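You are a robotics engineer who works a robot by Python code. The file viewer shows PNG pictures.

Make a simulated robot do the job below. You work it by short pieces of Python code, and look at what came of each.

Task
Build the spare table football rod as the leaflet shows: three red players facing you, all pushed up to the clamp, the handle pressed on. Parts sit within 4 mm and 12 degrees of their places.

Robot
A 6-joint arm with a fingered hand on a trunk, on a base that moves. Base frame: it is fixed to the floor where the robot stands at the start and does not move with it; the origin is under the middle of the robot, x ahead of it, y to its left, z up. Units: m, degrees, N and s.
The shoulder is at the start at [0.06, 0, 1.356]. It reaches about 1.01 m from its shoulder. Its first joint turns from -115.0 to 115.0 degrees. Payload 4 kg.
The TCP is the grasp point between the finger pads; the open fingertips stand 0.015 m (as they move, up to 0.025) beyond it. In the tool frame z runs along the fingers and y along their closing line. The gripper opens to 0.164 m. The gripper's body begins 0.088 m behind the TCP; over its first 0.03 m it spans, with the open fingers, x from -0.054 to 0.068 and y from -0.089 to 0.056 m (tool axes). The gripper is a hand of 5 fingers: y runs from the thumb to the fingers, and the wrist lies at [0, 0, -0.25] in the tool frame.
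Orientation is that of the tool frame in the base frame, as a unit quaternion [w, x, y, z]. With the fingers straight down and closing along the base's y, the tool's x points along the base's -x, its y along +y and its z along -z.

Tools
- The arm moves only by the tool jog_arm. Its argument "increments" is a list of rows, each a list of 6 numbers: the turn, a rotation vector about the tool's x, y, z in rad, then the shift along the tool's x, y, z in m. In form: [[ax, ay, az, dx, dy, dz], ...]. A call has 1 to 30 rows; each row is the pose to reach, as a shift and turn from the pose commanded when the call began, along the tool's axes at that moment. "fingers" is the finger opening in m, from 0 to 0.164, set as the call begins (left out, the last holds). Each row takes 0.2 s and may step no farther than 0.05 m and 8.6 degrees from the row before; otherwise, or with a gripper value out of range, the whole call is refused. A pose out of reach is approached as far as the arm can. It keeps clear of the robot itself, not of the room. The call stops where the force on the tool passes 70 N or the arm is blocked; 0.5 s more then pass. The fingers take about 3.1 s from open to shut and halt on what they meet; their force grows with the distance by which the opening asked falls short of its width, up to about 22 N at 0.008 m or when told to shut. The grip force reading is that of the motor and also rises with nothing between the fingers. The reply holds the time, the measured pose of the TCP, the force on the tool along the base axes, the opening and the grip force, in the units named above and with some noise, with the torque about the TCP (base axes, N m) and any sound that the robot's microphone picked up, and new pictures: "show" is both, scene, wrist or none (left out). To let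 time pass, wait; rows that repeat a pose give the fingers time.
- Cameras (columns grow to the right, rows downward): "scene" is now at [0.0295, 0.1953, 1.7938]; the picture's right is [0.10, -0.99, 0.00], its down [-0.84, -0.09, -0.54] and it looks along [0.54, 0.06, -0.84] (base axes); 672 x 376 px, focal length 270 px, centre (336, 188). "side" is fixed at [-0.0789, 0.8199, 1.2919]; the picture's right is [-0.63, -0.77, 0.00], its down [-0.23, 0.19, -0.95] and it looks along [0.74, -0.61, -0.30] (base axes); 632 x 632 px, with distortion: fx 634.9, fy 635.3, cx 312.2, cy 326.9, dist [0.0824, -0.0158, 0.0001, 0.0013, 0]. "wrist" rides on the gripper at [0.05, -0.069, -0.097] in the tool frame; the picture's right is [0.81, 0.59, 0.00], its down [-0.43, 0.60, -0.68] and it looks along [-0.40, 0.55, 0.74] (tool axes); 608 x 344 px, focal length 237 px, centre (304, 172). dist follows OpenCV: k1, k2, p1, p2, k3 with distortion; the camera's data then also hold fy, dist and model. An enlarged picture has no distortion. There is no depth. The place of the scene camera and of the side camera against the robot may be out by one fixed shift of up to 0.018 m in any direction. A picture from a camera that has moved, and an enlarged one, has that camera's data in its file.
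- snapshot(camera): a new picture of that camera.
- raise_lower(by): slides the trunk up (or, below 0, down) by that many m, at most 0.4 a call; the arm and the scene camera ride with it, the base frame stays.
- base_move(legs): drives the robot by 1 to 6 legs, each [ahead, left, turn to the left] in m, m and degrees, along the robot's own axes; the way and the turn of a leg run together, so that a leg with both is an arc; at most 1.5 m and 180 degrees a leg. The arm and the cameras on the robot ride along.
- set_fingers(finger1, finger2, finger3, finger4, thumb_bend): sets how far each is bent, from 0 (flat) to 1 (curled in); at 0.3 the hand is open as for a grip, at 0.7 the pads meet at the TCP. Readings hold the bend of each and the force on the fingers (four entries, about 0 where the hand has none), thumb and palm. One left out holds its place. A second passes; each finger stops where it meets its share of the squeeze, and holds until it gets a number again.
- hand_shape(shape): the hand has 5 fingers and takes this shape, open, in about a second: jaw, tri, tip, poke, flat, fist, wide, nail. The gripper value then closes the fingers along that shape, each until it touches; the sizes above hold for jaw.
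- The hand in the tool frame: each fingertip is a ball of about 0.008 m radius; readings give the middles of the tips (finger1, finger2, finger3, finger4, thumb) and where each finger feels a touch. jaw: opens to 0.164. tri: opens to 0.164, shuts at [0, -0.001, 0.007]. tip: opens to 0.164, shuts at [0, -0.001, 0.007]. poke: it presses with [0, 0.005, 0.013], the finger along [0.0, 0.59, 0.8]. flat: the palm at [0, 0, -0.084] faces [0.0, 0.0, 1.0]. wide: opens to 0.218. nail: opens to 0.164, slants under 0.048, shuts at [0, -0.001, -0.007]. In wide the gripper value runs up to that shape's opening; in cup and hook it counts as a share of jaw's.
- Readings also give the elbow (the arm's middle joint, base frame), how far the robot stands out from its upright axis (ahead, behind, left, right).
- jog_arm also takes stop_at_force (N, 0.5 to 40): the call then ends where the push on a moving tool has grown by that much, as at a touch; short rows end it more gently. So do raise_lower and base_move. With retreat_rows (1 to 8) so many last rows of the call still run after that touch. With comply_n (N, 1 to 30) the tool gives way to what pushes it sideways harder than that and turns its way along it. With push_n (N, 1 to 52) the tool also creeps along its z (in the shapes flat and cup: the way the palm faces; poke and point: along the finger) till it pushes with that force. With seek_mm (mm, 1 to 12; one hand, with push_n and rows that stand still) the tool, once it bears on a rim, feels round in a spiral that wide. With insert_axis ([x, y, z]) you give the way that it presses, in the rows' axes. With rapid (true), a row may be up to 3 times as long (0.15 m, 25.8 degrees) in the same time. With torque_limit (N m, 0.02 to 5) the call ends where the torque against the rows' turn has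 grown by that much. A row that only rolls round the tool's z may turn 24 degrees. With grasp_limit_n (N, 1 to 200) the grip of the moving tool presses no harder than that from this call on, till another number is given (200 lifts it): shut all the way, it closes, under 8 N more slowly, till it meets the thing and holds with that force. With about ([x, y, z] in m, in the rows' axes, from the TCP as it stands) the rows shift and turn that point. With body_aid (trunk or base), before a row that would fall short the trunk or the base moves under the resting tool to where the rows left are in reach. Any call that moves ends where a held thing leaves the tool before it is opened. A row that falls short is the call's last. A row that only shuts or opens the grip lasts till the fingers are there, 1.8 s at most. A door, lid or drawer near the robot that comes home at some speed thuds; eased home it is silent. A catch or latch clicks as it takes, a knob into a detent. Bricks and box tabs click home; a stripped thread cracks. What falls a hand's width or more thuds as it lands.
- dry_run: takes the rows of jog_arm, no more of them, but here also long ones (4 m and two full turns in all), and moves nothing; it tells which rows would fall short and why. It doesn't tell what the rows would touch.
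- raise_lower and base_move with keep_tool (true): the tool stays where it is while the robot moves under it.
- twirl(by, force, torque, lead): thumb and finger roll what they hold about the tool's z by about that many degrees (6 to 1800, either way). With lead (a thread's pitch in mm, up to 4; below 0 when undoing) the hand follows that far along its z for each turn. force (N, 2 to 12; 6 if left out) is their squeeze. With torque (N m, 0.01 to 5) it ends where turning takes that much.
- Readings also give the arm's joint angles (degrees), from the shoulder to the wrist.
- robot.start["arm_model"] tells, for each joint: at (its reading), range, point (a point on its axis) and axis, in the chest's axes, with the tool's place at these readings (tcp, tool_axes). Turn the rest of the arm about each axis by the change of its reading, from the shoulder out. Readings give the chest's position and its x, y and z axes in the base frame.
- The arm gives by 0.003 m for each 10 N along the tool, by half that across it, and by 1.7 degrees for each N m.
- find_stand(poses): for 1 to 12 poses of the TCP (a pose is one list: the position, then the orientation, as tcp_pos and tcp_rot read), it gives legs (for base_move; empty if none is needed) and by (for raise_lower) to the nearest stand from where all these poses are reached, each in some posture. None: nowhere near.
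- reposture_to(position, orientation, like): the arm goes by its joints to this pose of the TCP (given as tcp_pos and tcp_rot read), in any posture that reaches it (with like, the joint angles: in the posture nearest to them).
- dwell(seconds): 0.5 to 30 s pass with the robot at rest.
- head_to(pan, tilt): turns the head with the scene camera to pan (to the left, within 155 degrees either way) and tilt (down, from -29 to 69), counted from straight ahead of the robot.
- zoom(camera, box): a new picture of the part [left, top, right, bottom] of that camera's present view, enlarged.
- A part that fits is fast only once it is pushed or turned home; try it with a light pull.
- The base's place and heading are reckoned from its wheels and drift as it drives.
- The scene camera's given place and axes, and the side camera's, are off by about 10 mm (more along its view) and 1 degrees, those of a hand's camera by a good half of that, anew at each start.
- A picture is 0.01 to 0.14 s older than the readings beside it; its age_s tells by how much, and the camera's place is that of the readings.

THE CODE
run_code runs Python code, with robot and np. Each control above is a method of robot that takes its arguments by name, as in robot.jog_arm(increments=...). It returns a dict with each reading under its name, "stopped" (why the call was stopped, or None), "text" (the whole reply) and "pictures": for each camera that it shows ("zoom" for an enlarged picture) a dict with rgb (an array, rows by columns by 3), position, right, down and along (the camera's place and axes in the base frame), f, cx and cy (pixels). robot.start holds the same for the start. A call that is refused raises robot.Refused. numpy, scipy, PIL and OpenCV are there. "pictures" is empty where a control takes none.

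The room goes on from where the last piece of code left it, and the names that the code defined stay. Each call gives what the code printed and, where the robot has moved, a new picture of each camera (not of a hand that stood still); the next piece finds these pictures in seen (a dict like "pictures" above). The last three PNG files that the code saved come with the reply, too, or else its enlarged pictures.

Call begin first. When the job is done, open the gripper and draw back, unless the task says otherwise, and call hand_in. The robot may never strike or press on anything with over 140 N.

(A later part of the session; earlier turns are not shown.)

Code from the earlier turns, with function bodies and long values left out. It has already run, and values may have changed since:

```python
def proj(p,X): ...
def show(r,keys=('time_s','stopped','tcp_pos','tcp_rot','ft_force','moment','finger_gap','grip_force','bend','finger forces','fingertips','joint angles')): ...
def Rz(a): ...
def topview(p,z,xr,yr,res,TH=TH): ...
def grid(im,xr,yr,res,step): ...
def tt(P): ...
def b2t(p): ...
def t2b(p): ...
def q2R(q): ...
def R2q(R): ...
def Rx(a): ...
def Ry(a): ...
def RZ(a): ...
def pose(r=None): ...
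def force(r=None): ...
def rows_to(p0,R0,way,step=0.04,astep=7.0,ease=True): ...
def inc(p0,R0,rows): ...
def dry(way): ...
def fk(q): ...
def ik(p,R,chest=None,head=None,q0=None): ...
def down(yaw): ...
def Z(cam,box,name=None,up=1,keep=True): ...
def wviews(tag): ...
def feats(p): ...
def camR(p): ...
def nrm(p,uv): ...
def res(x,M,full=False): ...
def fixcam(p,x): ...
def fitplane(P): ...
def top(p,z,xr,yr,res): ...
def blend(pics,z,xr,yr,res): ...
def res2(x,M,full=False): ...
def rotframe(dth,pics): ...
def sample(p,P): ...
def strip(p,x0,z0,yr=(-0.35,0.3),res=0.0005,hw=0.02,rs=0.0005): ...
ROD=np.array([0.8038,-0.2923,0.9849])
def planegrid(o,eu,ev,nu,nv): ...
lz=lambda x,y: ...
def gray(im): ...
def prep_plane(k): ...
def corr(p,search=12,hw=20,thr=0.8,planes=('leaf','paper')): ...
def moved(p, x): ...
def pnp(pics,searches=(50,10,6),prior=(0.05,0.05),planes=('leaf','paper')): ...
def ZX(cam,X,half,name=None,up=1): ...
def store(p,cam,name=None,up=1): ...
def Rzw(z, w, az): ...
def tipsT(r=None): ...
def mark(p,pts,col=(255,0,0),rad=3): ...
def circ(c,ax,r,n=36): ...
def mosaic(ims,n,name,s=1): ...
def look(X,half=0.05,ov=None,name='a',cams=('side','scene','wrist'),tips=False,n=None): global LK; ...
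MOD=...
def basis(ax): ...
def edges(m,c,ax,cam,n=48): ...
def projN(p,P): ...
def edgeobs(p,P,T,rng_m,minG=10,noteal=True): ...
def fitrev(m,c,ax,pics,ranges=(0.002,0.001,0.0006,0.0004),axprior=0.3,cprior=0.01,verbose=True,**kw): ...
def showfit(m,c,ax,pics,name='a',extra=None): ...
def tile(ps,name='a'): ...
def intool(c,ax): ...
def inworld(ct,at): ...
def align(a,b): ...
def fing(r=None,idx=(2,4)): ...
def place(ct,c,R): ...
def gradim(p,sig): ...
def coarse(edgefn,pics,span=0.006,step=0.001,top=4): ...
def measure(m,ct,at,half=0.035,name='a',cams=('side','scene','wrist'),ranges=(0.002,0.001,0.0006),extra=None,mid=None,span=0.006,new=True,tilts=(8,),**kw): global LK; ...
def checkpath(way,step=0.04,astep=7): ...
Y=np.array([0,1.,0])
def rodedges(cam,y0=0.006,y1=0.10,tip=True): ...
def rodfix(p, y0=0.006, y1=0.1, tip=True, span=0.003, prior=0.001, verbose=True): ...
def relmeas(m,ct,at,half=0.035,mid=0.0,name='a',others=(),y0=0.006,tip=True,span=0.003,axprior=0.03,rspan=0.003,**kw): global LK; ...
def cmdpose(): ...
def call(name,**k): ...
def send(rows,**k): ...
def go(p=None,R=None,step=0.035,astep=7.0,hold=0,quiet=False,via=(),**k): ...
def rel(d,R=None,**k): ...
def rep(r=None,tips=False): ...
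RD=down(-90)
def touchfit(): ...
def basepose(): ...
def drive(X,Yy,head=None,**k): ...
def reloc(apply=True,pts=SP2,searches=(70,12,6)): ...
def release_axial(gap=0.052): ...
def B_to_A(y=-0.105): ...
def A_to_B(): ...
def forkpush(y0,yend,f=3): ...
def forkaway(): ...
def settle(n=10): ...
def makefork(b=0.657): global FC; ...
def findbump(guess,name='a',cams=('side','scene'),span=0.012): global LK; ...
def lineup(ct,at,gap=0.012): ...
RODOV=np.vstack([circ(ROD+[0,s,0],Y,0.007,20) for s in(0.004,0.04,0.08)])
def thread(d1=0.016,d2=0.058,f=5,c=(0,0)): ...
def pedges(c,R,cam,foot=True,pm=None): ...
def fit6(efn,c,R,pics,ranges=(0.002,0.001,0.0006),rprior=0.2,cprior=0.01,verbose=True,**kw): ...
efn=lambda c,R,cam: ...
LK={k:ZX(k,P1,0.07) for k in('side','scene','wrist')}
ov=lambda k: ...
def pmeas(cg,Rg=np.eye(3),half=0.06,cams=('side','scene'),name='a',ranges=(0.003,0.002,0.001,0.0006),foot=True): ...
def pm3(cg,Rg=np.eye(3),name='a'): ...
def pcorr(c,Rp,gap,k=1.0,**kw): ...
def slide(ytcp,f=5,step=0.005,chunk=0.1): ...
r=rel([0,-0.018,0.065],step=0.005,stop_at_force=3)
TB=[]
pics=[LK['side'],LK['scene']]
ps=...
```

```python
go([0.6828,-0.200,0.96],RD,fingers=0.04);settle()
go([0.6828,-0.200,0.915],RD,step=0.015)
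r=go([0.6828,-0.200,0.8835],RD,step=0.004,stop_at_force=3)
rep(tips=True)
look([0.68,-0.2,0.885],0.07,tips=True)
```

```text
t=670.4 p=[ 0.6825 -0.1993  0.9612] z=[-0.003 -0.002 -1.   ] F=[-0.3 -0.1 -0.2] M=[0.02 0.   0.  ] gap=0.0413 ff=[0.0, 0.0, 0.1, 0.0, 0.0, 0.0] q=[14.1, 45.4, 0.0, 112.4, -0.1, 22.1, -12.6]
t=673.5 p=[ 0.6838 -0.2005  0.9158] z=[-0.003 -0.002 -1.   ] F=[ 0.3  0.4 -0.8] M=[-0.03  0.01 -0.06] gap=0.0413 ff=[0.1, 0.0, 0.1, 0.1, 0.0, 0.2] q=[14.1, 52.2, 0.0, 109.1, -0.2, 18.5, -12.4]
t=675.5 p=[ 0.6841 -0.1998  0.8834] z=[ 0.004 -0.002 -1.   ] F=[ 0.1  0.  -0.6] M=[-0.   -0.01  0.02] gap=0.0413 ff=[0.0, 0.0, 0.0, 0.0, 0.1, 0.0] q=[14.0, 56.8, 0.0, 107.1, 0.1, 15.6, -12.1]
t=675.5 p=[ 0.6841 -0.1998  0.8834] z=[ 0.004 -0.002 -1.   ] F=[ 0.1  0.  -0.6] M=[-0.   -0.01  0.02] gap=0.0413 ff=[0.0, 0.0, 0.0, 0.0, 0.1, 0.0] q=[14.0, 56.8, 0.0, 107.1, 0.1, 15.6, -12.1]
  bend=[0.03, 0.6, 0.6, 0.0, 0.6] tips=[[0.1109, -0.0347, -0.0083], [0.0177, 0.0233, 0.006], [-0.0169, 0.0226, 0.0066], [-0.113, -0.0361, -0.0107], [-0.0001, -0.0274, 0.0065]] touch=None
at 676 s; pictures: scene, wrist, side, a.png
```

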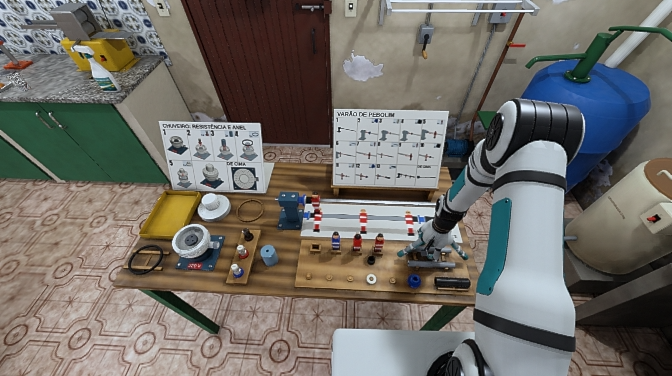

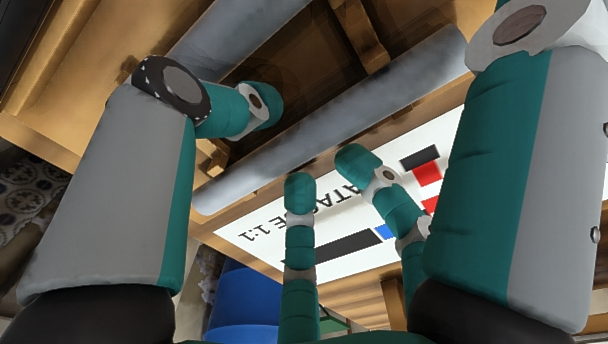

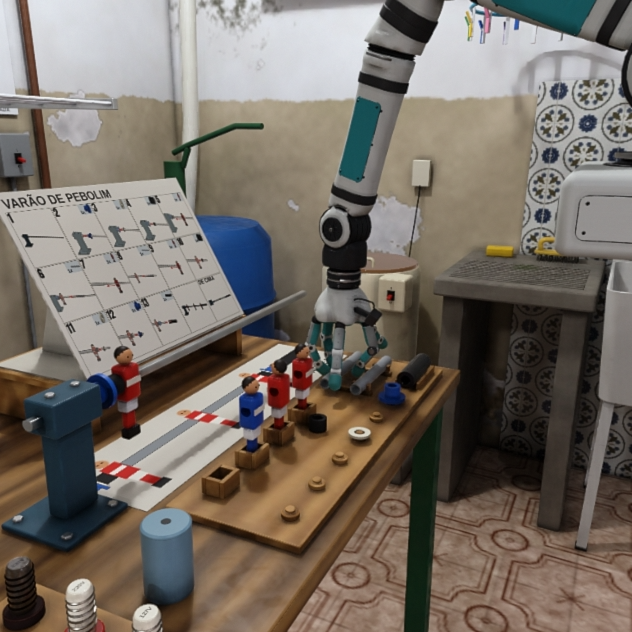

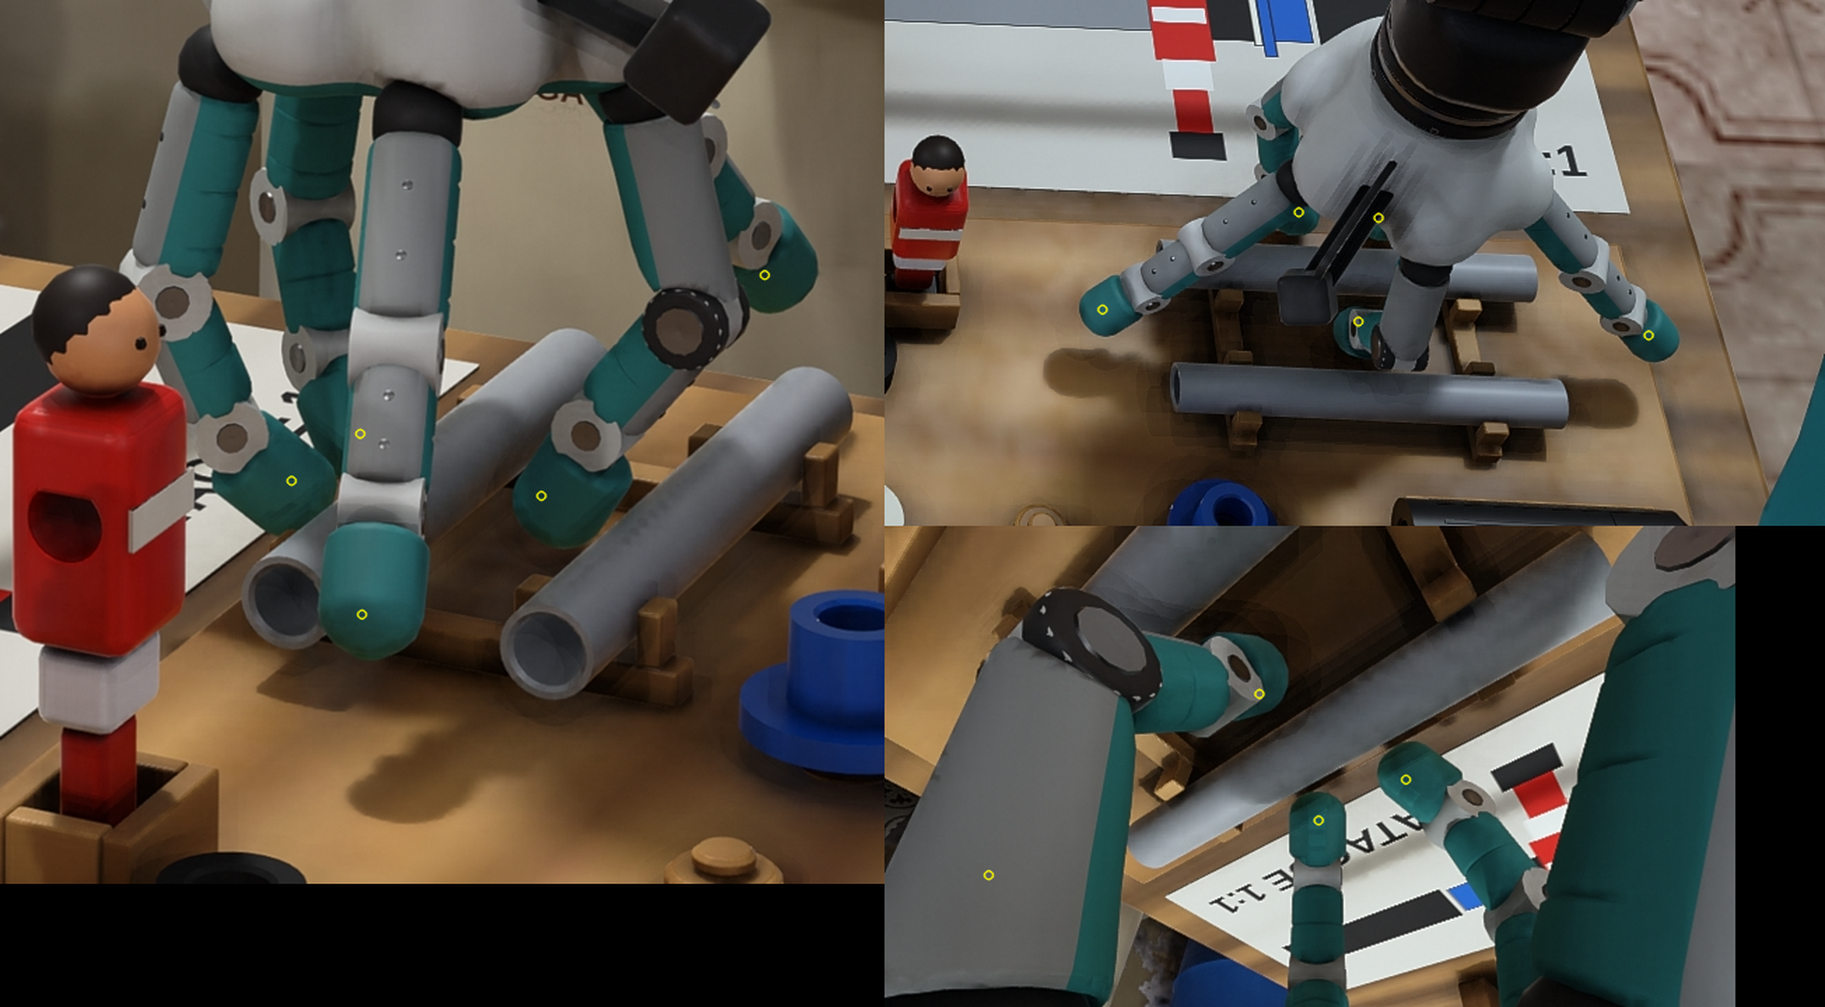

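```python
rel([-0.0015,0,-0.0005],hold=1)
go(hold=2,fingers=0.0,grasp_limit_n=10);settle();rep(tips=True)
r=rel([0,0,0.03],step=0.004,stop_at_force=4);rep(tips=True)
ctT,atT=intool(TB[0][0]+[0,0,0.03],Y)
ctT,atT=measure('tube',ctT,atT,half=0.09,cams=('side','scene'),tilts=(2,4))
```

```text
t=676.0 p=[ 0.6818 -0.2005  0.8836] z=[ 0.004 -0.002 -1.   ] F=[ 0.1  0.  -0.7] M=[ 0.02 -0.01  0.  ] gap=0.0413 ff=[0.0, 0.1, 0.0, 0.0, 0.1, 0.0] q=[14.1, 56.8, 0.0, 107.1, 0.1, 15.5, -12.2]
t=677.9 p=[ 0.6818 -0.2004  0.8835] z=[ 0.004 -0.002 -1.   ] F=[ 0.4 -1.1 -0.1] M=[-0.01  0.03 -0.03] gap=0.0189 ff=[0.0, 4.0, 5.3, 0.0, 9.3, 0.0] q=[14.1, 56.8, 0.0, 107.1, 0.0, 15.5, -12.2] meanF=[0.04 0.01 0.13]
t=682.1 p=[ 0.6818 -0.2004  0.8835] z=[ 0.004 -0.002 -1.   ] F=[-0.5 -0.1 -0.1] M=[-0.04 -0.01  0.01] gap=0.0187 ff=[0.1, 4.3, 6.9, 0.0, 11.1, 0.1] q=[14.1, 56.8, 0.0, 107.1, 0.0, 15.5, -12.2]
  bend=[0.27, 0.67, 0.67, 0.27, 0.65] tips=[[0.0885, -0.0298, 0.0048], [0.0088, 0.012, 0.0067], [-0.0088, 0.0117, 0.0059], [-0.0886, -0.0291, 0.0051], [-0.0004, -0.0183, 0.0064]] touch=[None, [0.0087, 0.0064, 0.0052], [-0.0088, 0.006, 0.0064], None, [-0.0001, -0.0134, 0.0061]] meanF=[0.08 0.22 0.04]
t=684.2 p=[ 0.6816 -0.1997  0.9119] z=[ 0.004 -0.002 -1.   ] F=[ 0.6 -0.4 -1. ] M=[ 0.01 -0.    0.01] gap=0.0179 ff=[0.0, 4.0, 6.9, 0.0, 11.0, 0.1] q=[14.1, 52.3, 0.0, 109.6, 0.0, 17.5, -12.2]
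t=684.2 p=[ 0.6816 -0.1997  0.9119] z=[ 0.004 -0.002 -1.   ] F=[ 0.6 -0.4 -1. ] M=[ 0.01 -0.    0.01] gap=0.0179 ff=[0.0, 4.0, 6.9, 0.0, 11.0, 0.1] q=[14.1, 52.3, 0.0, 109.6, 0.0, 17.5, -12.2]
  bend=[0.27, 0.67, 0.67, 0.27, 0.65] tips=[[0.0885, -0.0298, 0.0048], [0.0088, 0.012, 0.0067], [-0.0086, 0.0115, 0.0065], [-0.0886, -0.0291, 0.0051], [0.0009, -0.0189, 0.0067]] touch=[None, [0.009, 0.0059, 0.006], [-0.0093, 0.006, 0.006], None, [0.0005, -0.0135, 0.0073]]
fit [ 0.6807 -0.1186  0.91  ] [0.0256 0.9991 0.0336] n [118, 149] med 0.113
in tool [ 0.0811 -0.0012  0.0017] [ 0.9991  0.0217 -0.0358] moved mm [ 0.2  0.9 -2.6] deg 2.4
at 684 s; pictures: scene, wrist, side, a.png
```

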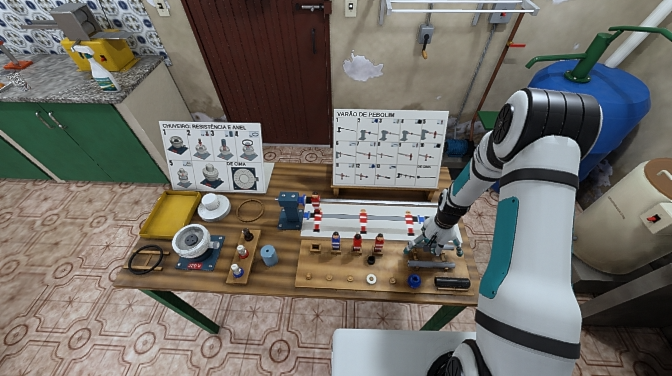

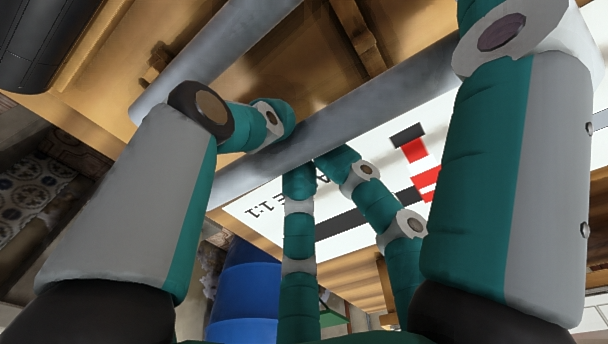

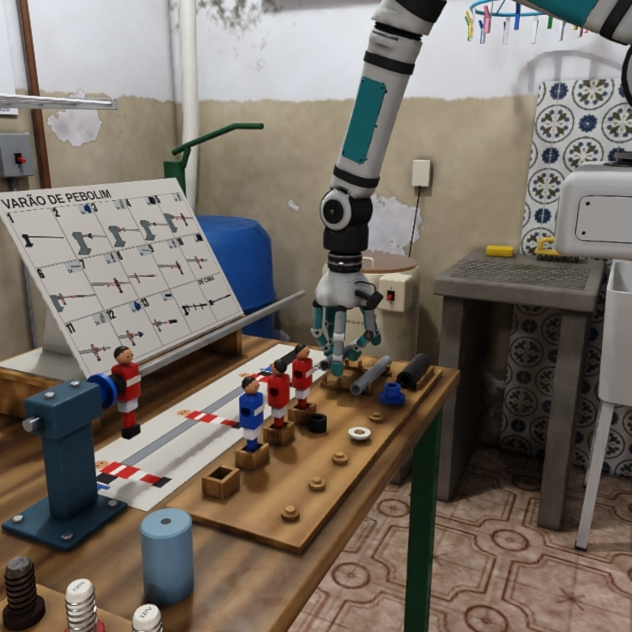

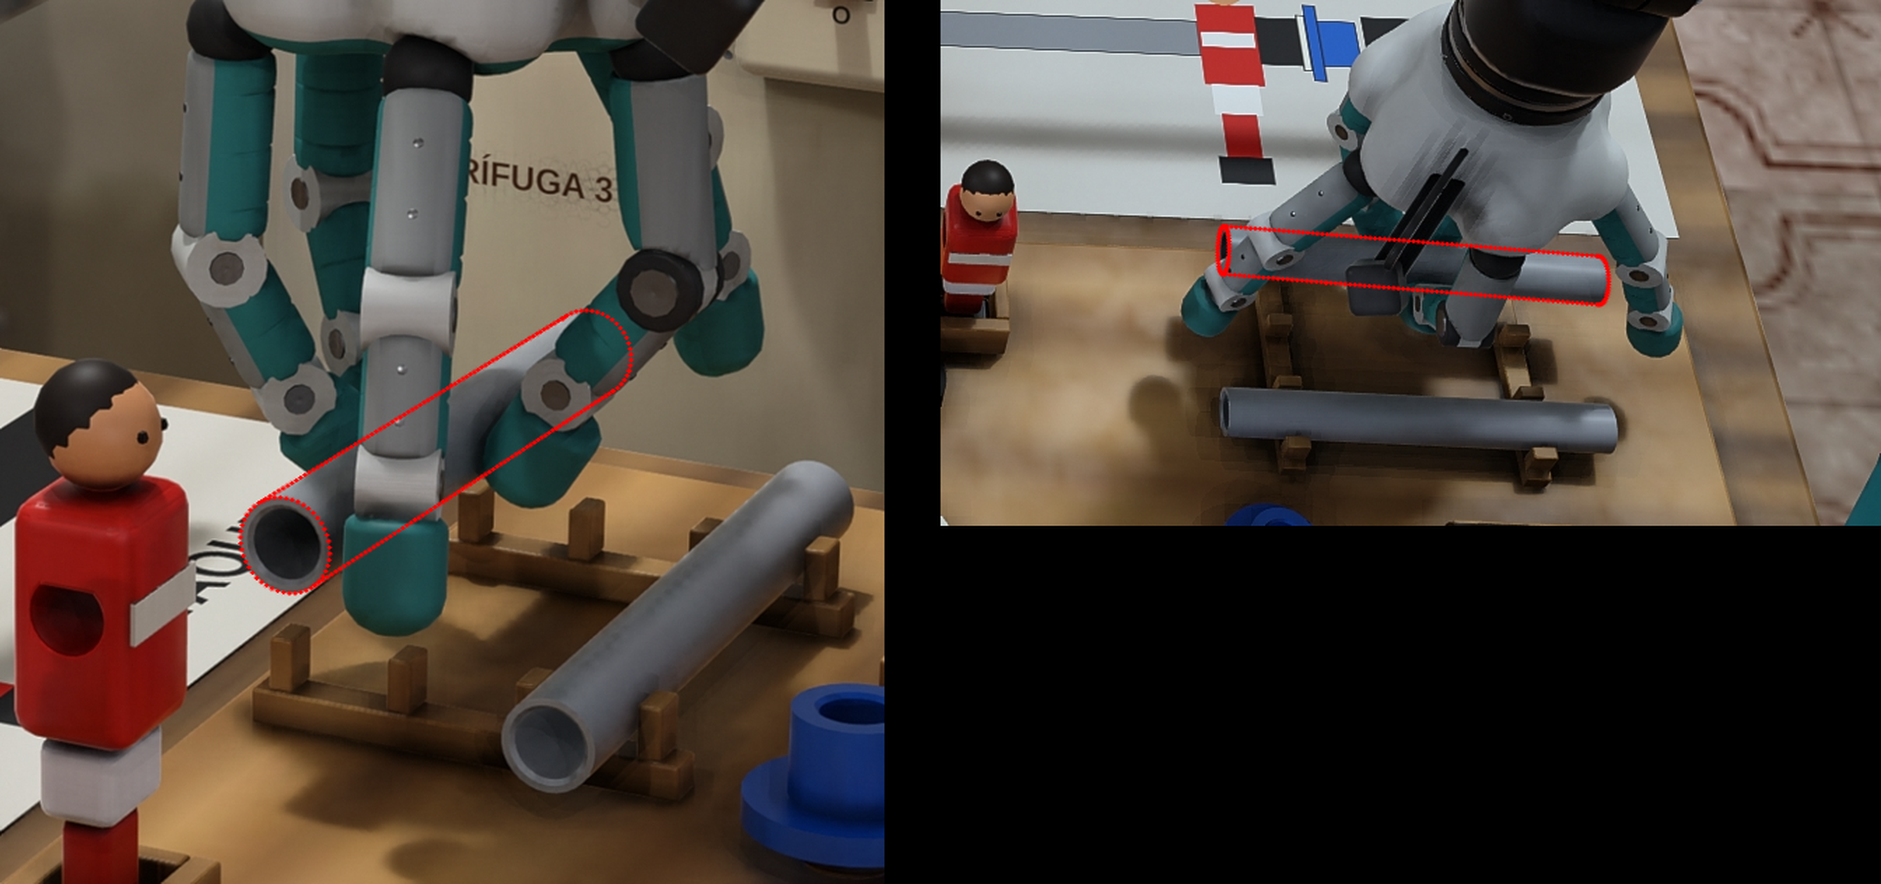

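```python
Rt=align(RD@atT,Y)@RD
tg=place(ctT,ROD-Y*0.02,Rt);print(tg)
checkpath([(np.array([0.68,-0.2,0.98]),RD),(np.array([0.70,tg[1],1.0]),Rt),(tg,Rt)])
rel([0,0,0.07],step=0.02)
go([0.72,tg[1],1.0],Rt,step=0.025)
go(tg+[-0.02,0,0],Rt,step=0.02)
go(tg,Rt,step=0.005,stop_at_force=3);call('dwell',seconds=0.8);rep(tips=True)
ctT,atT=measure('tube',ctT,atT,half=0.1,cams=('side','scene','wrist'),tilts=(2,4),mid=-0.05)
```

```text
[ 0.8068 -0.3932  0.9895]
min [ 14.   42.6   0.   72.9  -2.9  20.2 -29.8] max [ 32.6  60.7   0.  113.8   0.2  45.3 -12.2] maxstep [4.2 5.  0.  8.9 0.9 4.2 3.7]
t=685.5 p=[ 0.6826 -0.2     0.9833] z=[ 0.004 -0.002 -1.   ] F=[ 0.5 -0.1 -0.4] M=[ 0.01 -0.02  0.03] gap=0.0179 ff=[0.0, 4.1, 7.0, 0.0, 10.9, 0.0] q=[14.2, 42.0, 0.0, 113.9, 0.0, 23.5, -12.2]
t=688.2 p=[ 0.7212 -0.3918  0.9997] z=[-0.003 -0.033 -0.999] F=[-0.4  0.5 -0.2] M=[-0.02  0.01  0.01] gap=0.0182 ff=[0.1, 3.8, 7.0, 0.1, 10.8, 0.0] q=[31.6, 49.9, 0.0, 92.8, -2.7, 36.3, -28.8]
t=689.5 p=[ 0.7866 -0.3929  0.9891] z=[-0.004 -0.034 -0.999] F=[ 0.3  0.2 -1.6] M=[ 0.    0.01 -0.04] gap=0.0185 ff=[0.0, 4.4, 7.0, 0.0, 11.4, 0.1] q=[28.6, 58.2, 0.0, 77.7, -2.5, 43.1, -26.3]
t=691.0 p=[ 0.8084 -0.3933  0.9875] z=[-0.004 -0.034 -0.999] F=[-0.2 -1.1 -0.7] M=[-0.   -0.03  0.  ] gap=0.0189 ff=[0.0, 4.4, 7.2, 0.0, 11.4, 0.0] q=[27.8, 60.7, 0.0, 72.8, -2.4, 45.6, -25.6]
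t=691.8 p=[ 0.807  -0.3935  0.9883] z=[-0.003 -0.033 -0.999] F=[-0.7 -0.7 -0.2] M=[0.01 0.02 0.01] gap=0.0183 ff=[0.0, 4.2, 6.9, 0.0, 11.2, 0.1] q=[27.8, 60.7, 0.0, 72.8, -2.4, 45.6, -25.6]
  bend=[0.27, 0.66, 0.67, 0.27, 0.65] tips=[[0.0885, -0.0298, 0.0048], [0.0085, 0.0126, 0.0075], [-0.009, 0.0121, 0.0058], [-0.0886, -0.0291, 0.0051], [0.0009, -0.0177, 0.0058]] touch=[None, [0.0096, 0.0074, 0.0057], [-0.009, 0.0064, 0.005], None, [-0.0002, -0.0131, 0.0057]] meanF=[ 0.12 -0.53 -0.27]
fit [ 0.8031 -0.3135  0.9822] [-0.0211  0.9997 -0.0155] n [78, 135, 120] med 0.168
in tool [ 0.0803 -0.0023  0.0035] [ 0.9999 -0.0007 -0.0171] moved mm [-0.8 -1.1  1.7] deg 1.7
at 692 s; pictures: scene, wrist, side, a.png
```

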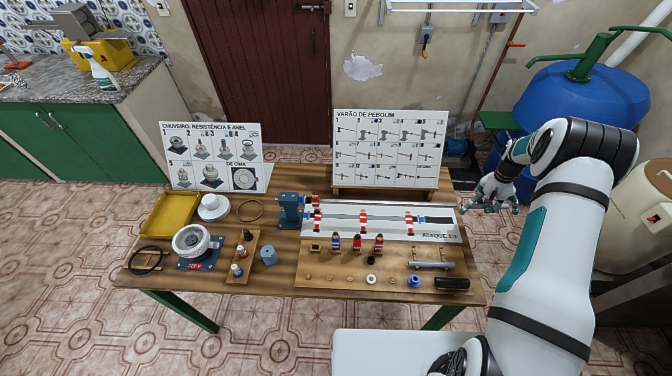

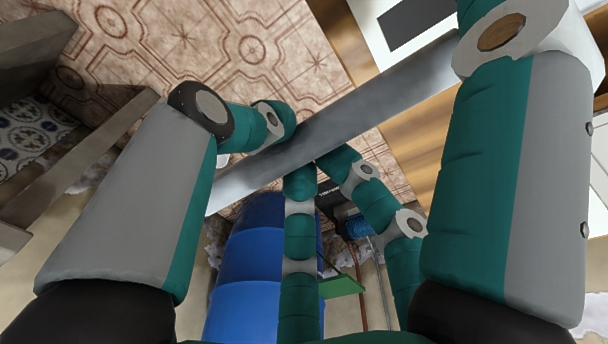

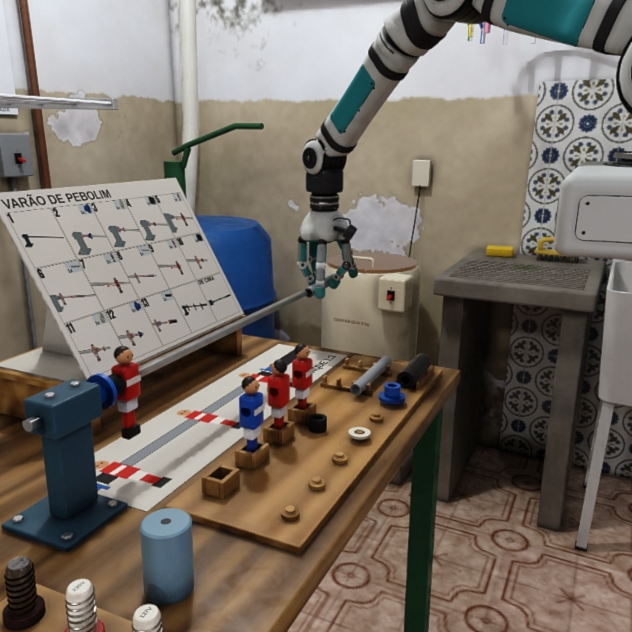

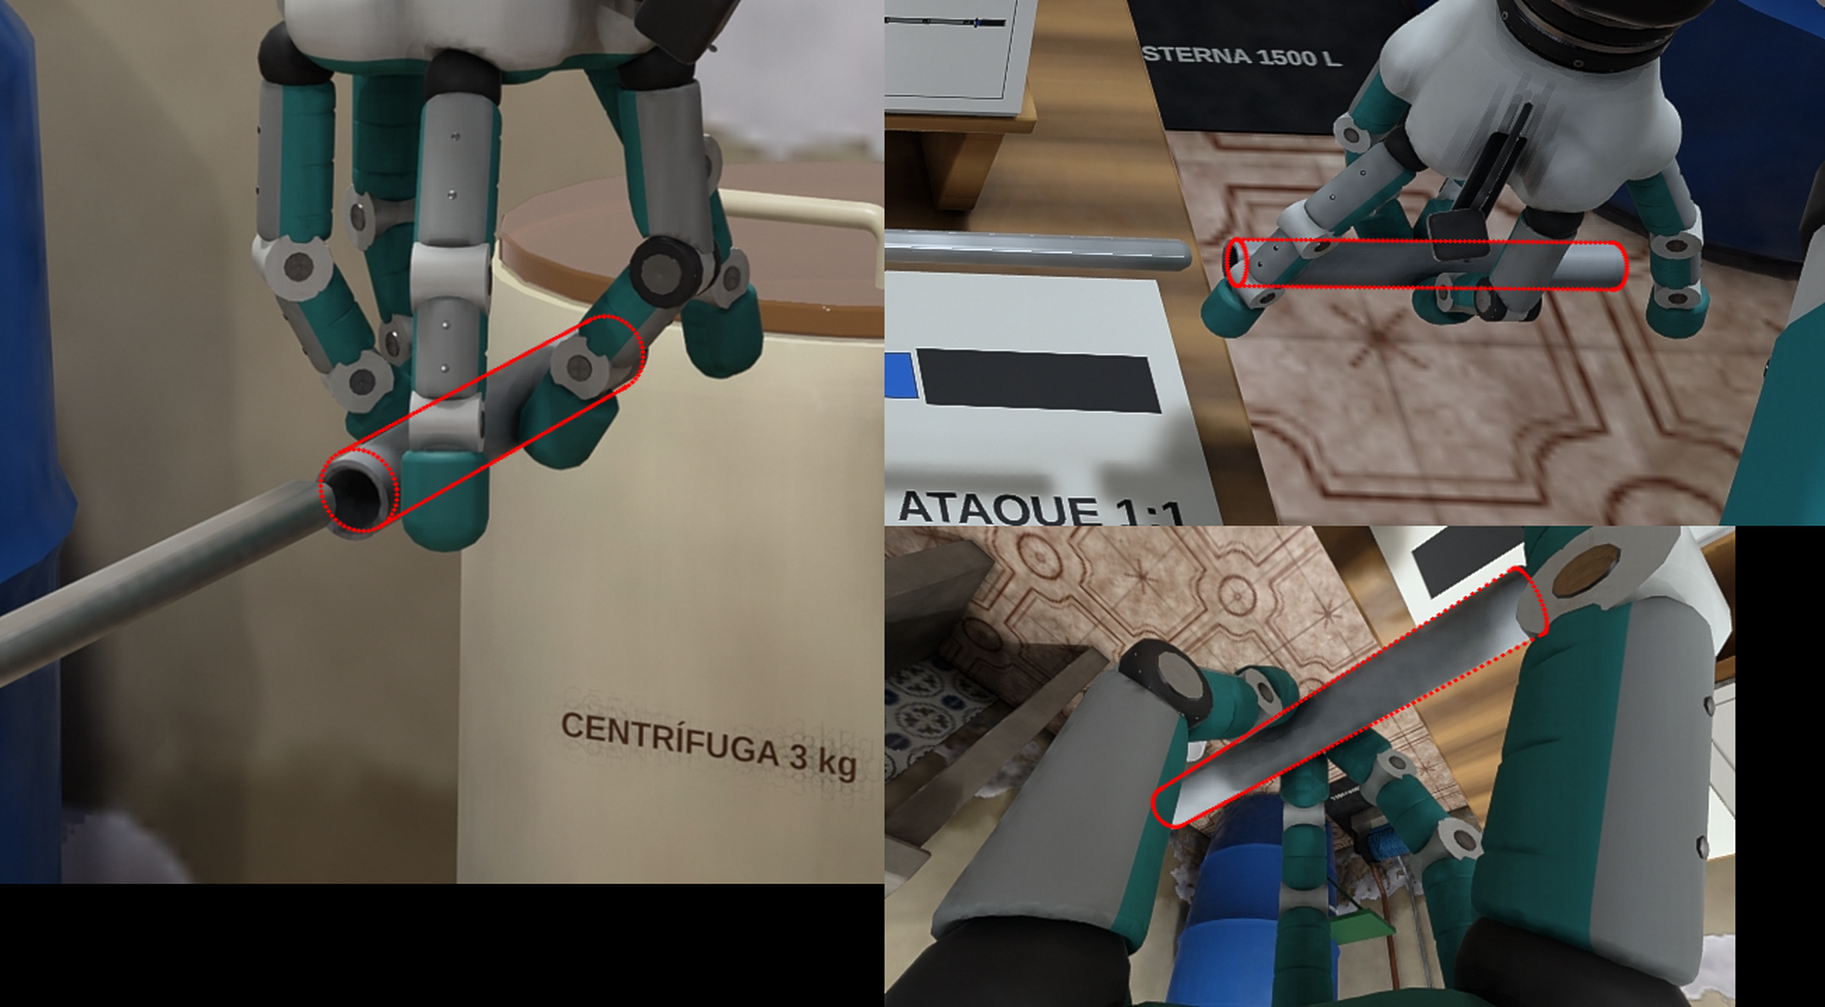

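```python
MOD['tube']['mouth']=[(0,0.008,1)]
c,ax=inworld(ctT,atT)
LK={'side':ZX('side',c,0.04),'scene':ZX('scene',c-0.06*ax,0.09),'wrist':ZX('wrist',c-0.08*ax,0.1)}
c,ax=fitrev('tube',c+[0,0,-0.002],ax+[0,0,-0.015],[LK['side'],LK['scene']],ranges=(0.002,0.001,0.0006))
showfit('tube',c,ax,list(LK.values()),'a',RODOV)
```

```text
fit [ 0.8047 -0.312   0.9802] [ 0.0017  0.999  -0.0439] n [130, 173] med 0.173
at 692 s; pictures: a.png
```

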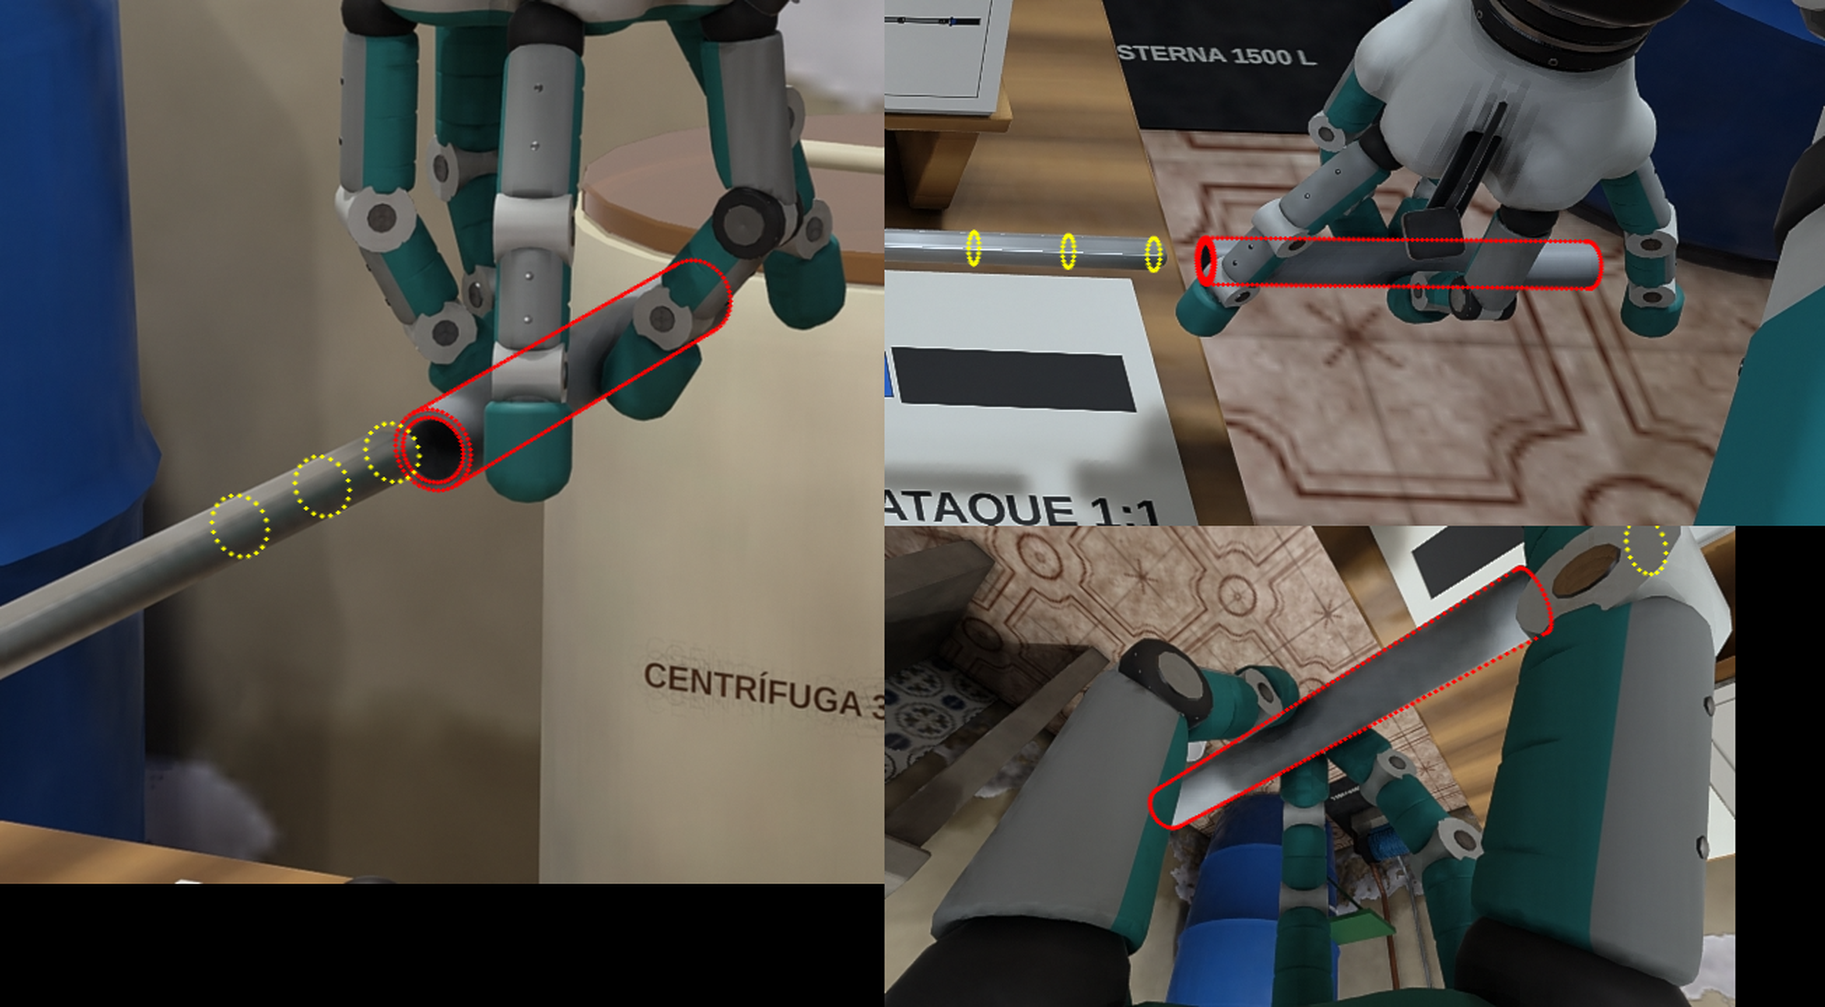

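```python
def tmeas(m,c,ax,half=0.09,L=0.157,name='a',ranges=(0.003,0.002,0.001,0.0006)):
    global LK
    LK={'side':ZX('side',c,0.04),'scene':ZX('scene',c-0.38*L*ax,half),'wrist':ZX('wrist',c-0.4*L*ax,half)}
    c,ax=fitrev(m,c,ax,[LK['side'],LK['scene']],ranges=ranges)
    showfit(m,c,ax,list(LK.values()),name,RODOV);print('mouth - tip mm',((c-ROD)*1000).round(1),'yaw,pitch',np.degrees(ax[[0,2]]).round(1),'in tool',*intool(c,ax))
    return c,ax
def tcorr(c,ax,gap,**kw):
    pc,Rc=cmdpose();ct=Rc.T@(c-pc);Rn=align(ax,Y)@Rc;cn=ROD-Y*gap
    go(place(ct,cn,Rn),Rn,step=0.003,astep=1.5,stop_at_force=3,**kw);call('dwell',seconds=0.6);return cn
cn=tcorr(c,ax,0.008)
c,ax=tmeas('tube',cn,Y)
call('dwell',seconds=3)
c,ax=tmeas('tube',c,ax)
```

```text
t=693.1 p=[ 0.8059 -0.382   0.9893] z=[-0.     0.012 -1.   ] F=[-0.4 -0.  -0.3] M=[ 0.02 -0.01  0.  ] gap=0.0183 ff=[0.0, 4.2, 6.9, 0.1, 11.2, 0.1] q=[27.8, 60.4, 0.0, 73.1, 0.9, 46.5, -28.4]
fit [ 0.8035 -0.3012  0.9845] [-0.0077  1.      0.0011] n [150, 163] med 0.143
mouth - tip mm [-0.3 -8.9 -0.4] yaw,pitch [-0.4  0.1] in tool [ 0.0805 -0.0001  0.0056] [0.9998 0.0182 0.0106]
fit [ 0.8031 -0.3011  0.9854] [-0.0098  0.9999  0.0099] n [151, 167] med 0.163
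mouth - tip mm [-0.7 -8.8  0.5] yaw,pitch [-0.6  0.6] in tool [ 0.0806 -0.0004  0.0048] [0.9999 0.0161 0.0018]
at 697 s; pictures: scene, wrist, side, a.png
```

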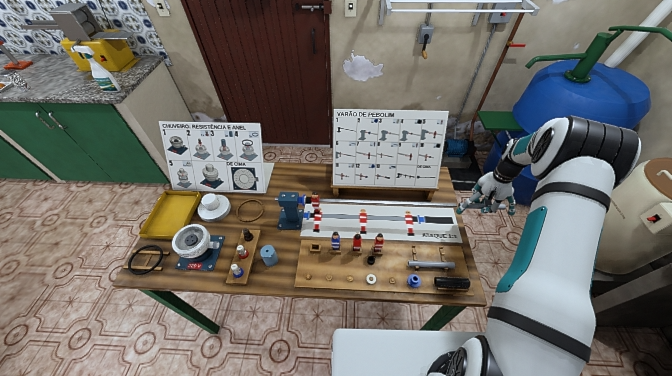

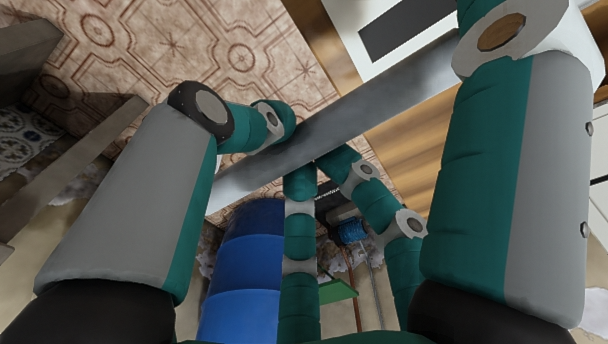

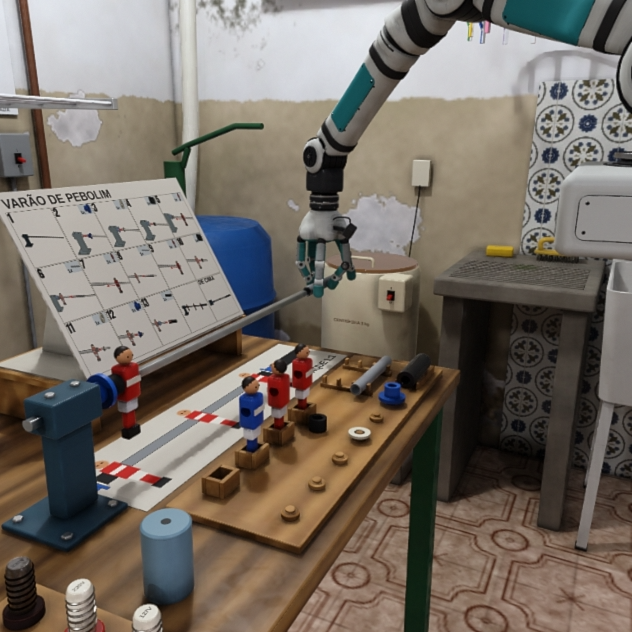

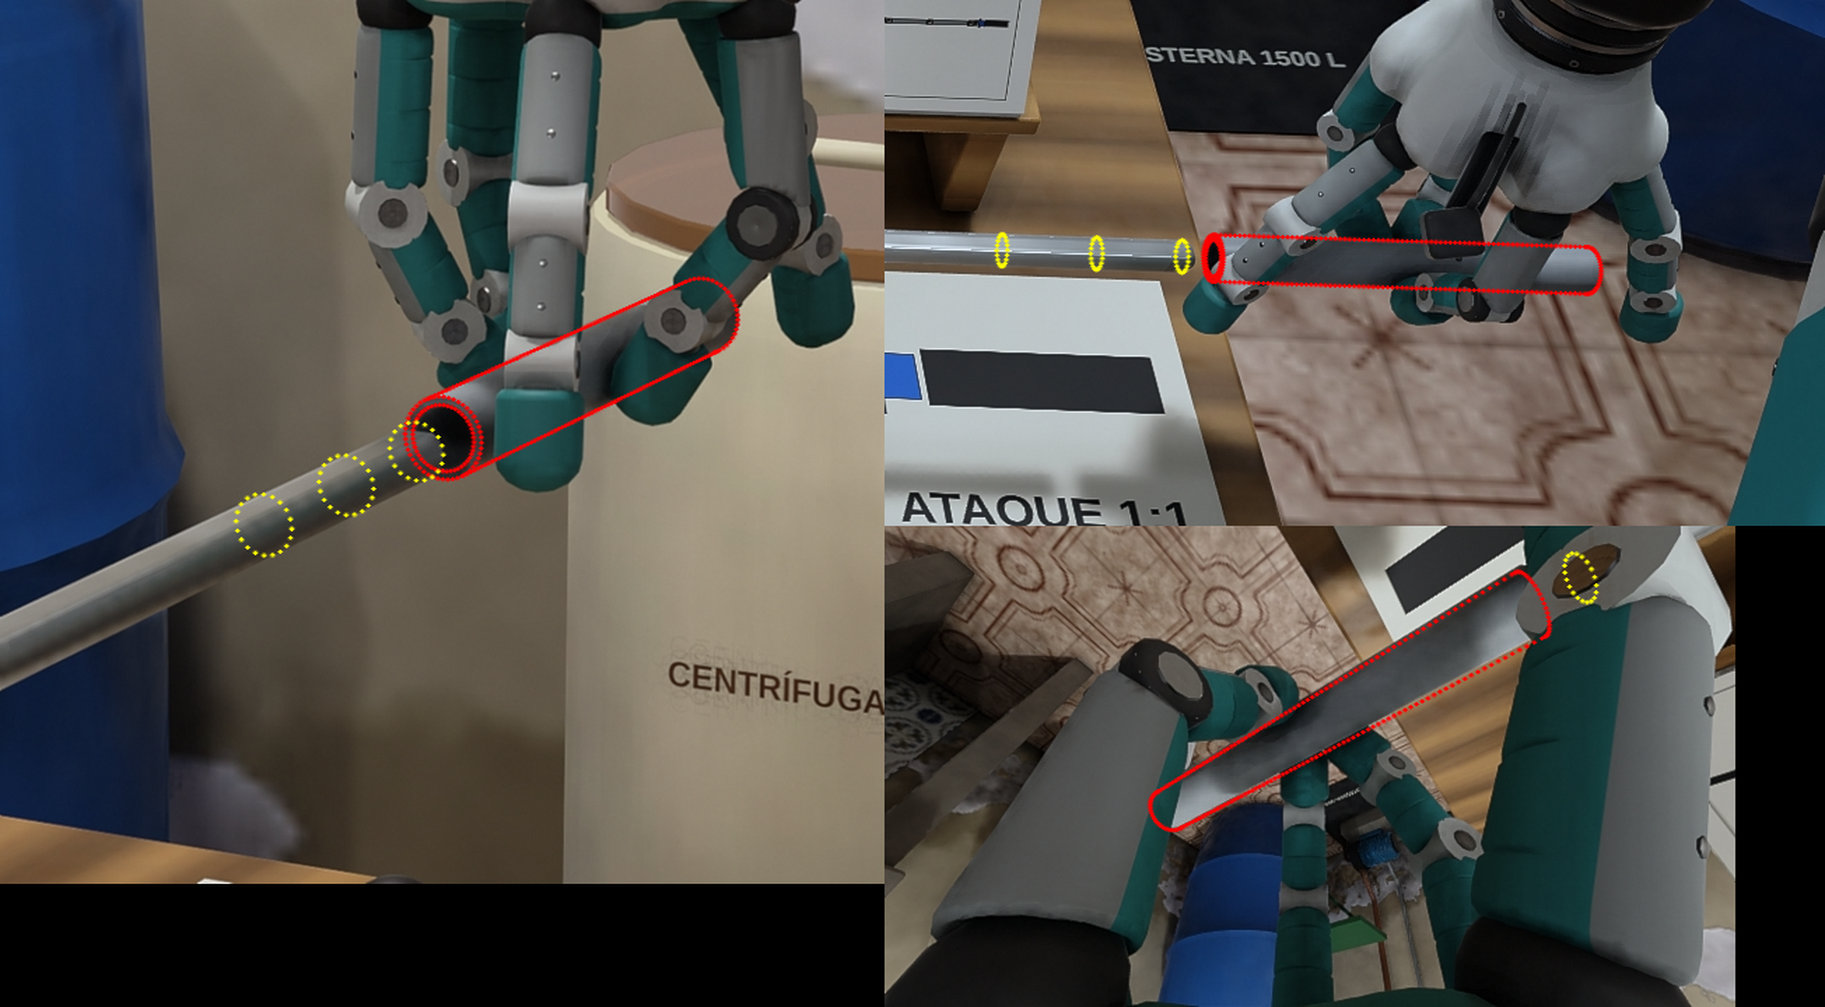

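```python
r=rel([0.0005,0.022,-0.0002],step=0.0015,stop_at_force=3)
if not r['stopped']: r=rel([0,0.04,0],step=0.003,stop_at_force=4)
rep(tips=True)
look(ROD+[0,0.0,0],0.09)
```

```text
t=700.1 p=[ 0.8072 -0.3608  0.9892] z=[-0.     0.012 -1.   ] F=[-0.3  0.3  0.2] M=[-0.02 -0.04  0.01] gap=0.0183 ff=[0.1, 4.6, 6.7, 0.1, 11.3, 0.0] q=[26.0, 59.1, 0.0, 75.7, 0.9, 45.2, -26.6]
t=703.3 p=[ 0.8068 -0.3208  0.9899] z=[-0.     0.012 -1.   ] F=[ 0.4 -0.1  0. ] M=[ 0.   -0.01  0.01] gap=0.0183 ff=[0.0, 4.7, 6.6, 0.0, 11.2, 0.0] q=[22.7, 56.9, 0.0, 80.1, 0.9, 42.9, -23.3]
t=703.3 p=[ 0.8068 -0.3208  0.9899] z=[-0.     0.012 -1.   ] F=[ 0.4 -0.1  0. ] M=[ 0.   -0.01  0.01] gap=0.0183 ff=[0.0, 4.7, 6.6, 0.0, 11.2, 0.0] q=[22.7, 56.9, 0.0, 80.1, 0.9, 42.9, -23.3]
  bend=[0.27, 0.66, 0.67, 0.27, 0.65] tips=[[0.0885, -0.0298, 0.0048], [0.009, 0.0127, 0.006], [-0.009, 0.0121, 0.0058], [-0.0886, -0.0291, 0.0051], [0.0009, -0.0177, 0.0058]] touch=[None, [0.0096, 0.0075, 0.006], [-0.0089, 0.0058, 0.0059], None, [-0.0006, -0.0134, 0.0052]]
at 703 s; pictures: scene, wrist, side, a.png
```

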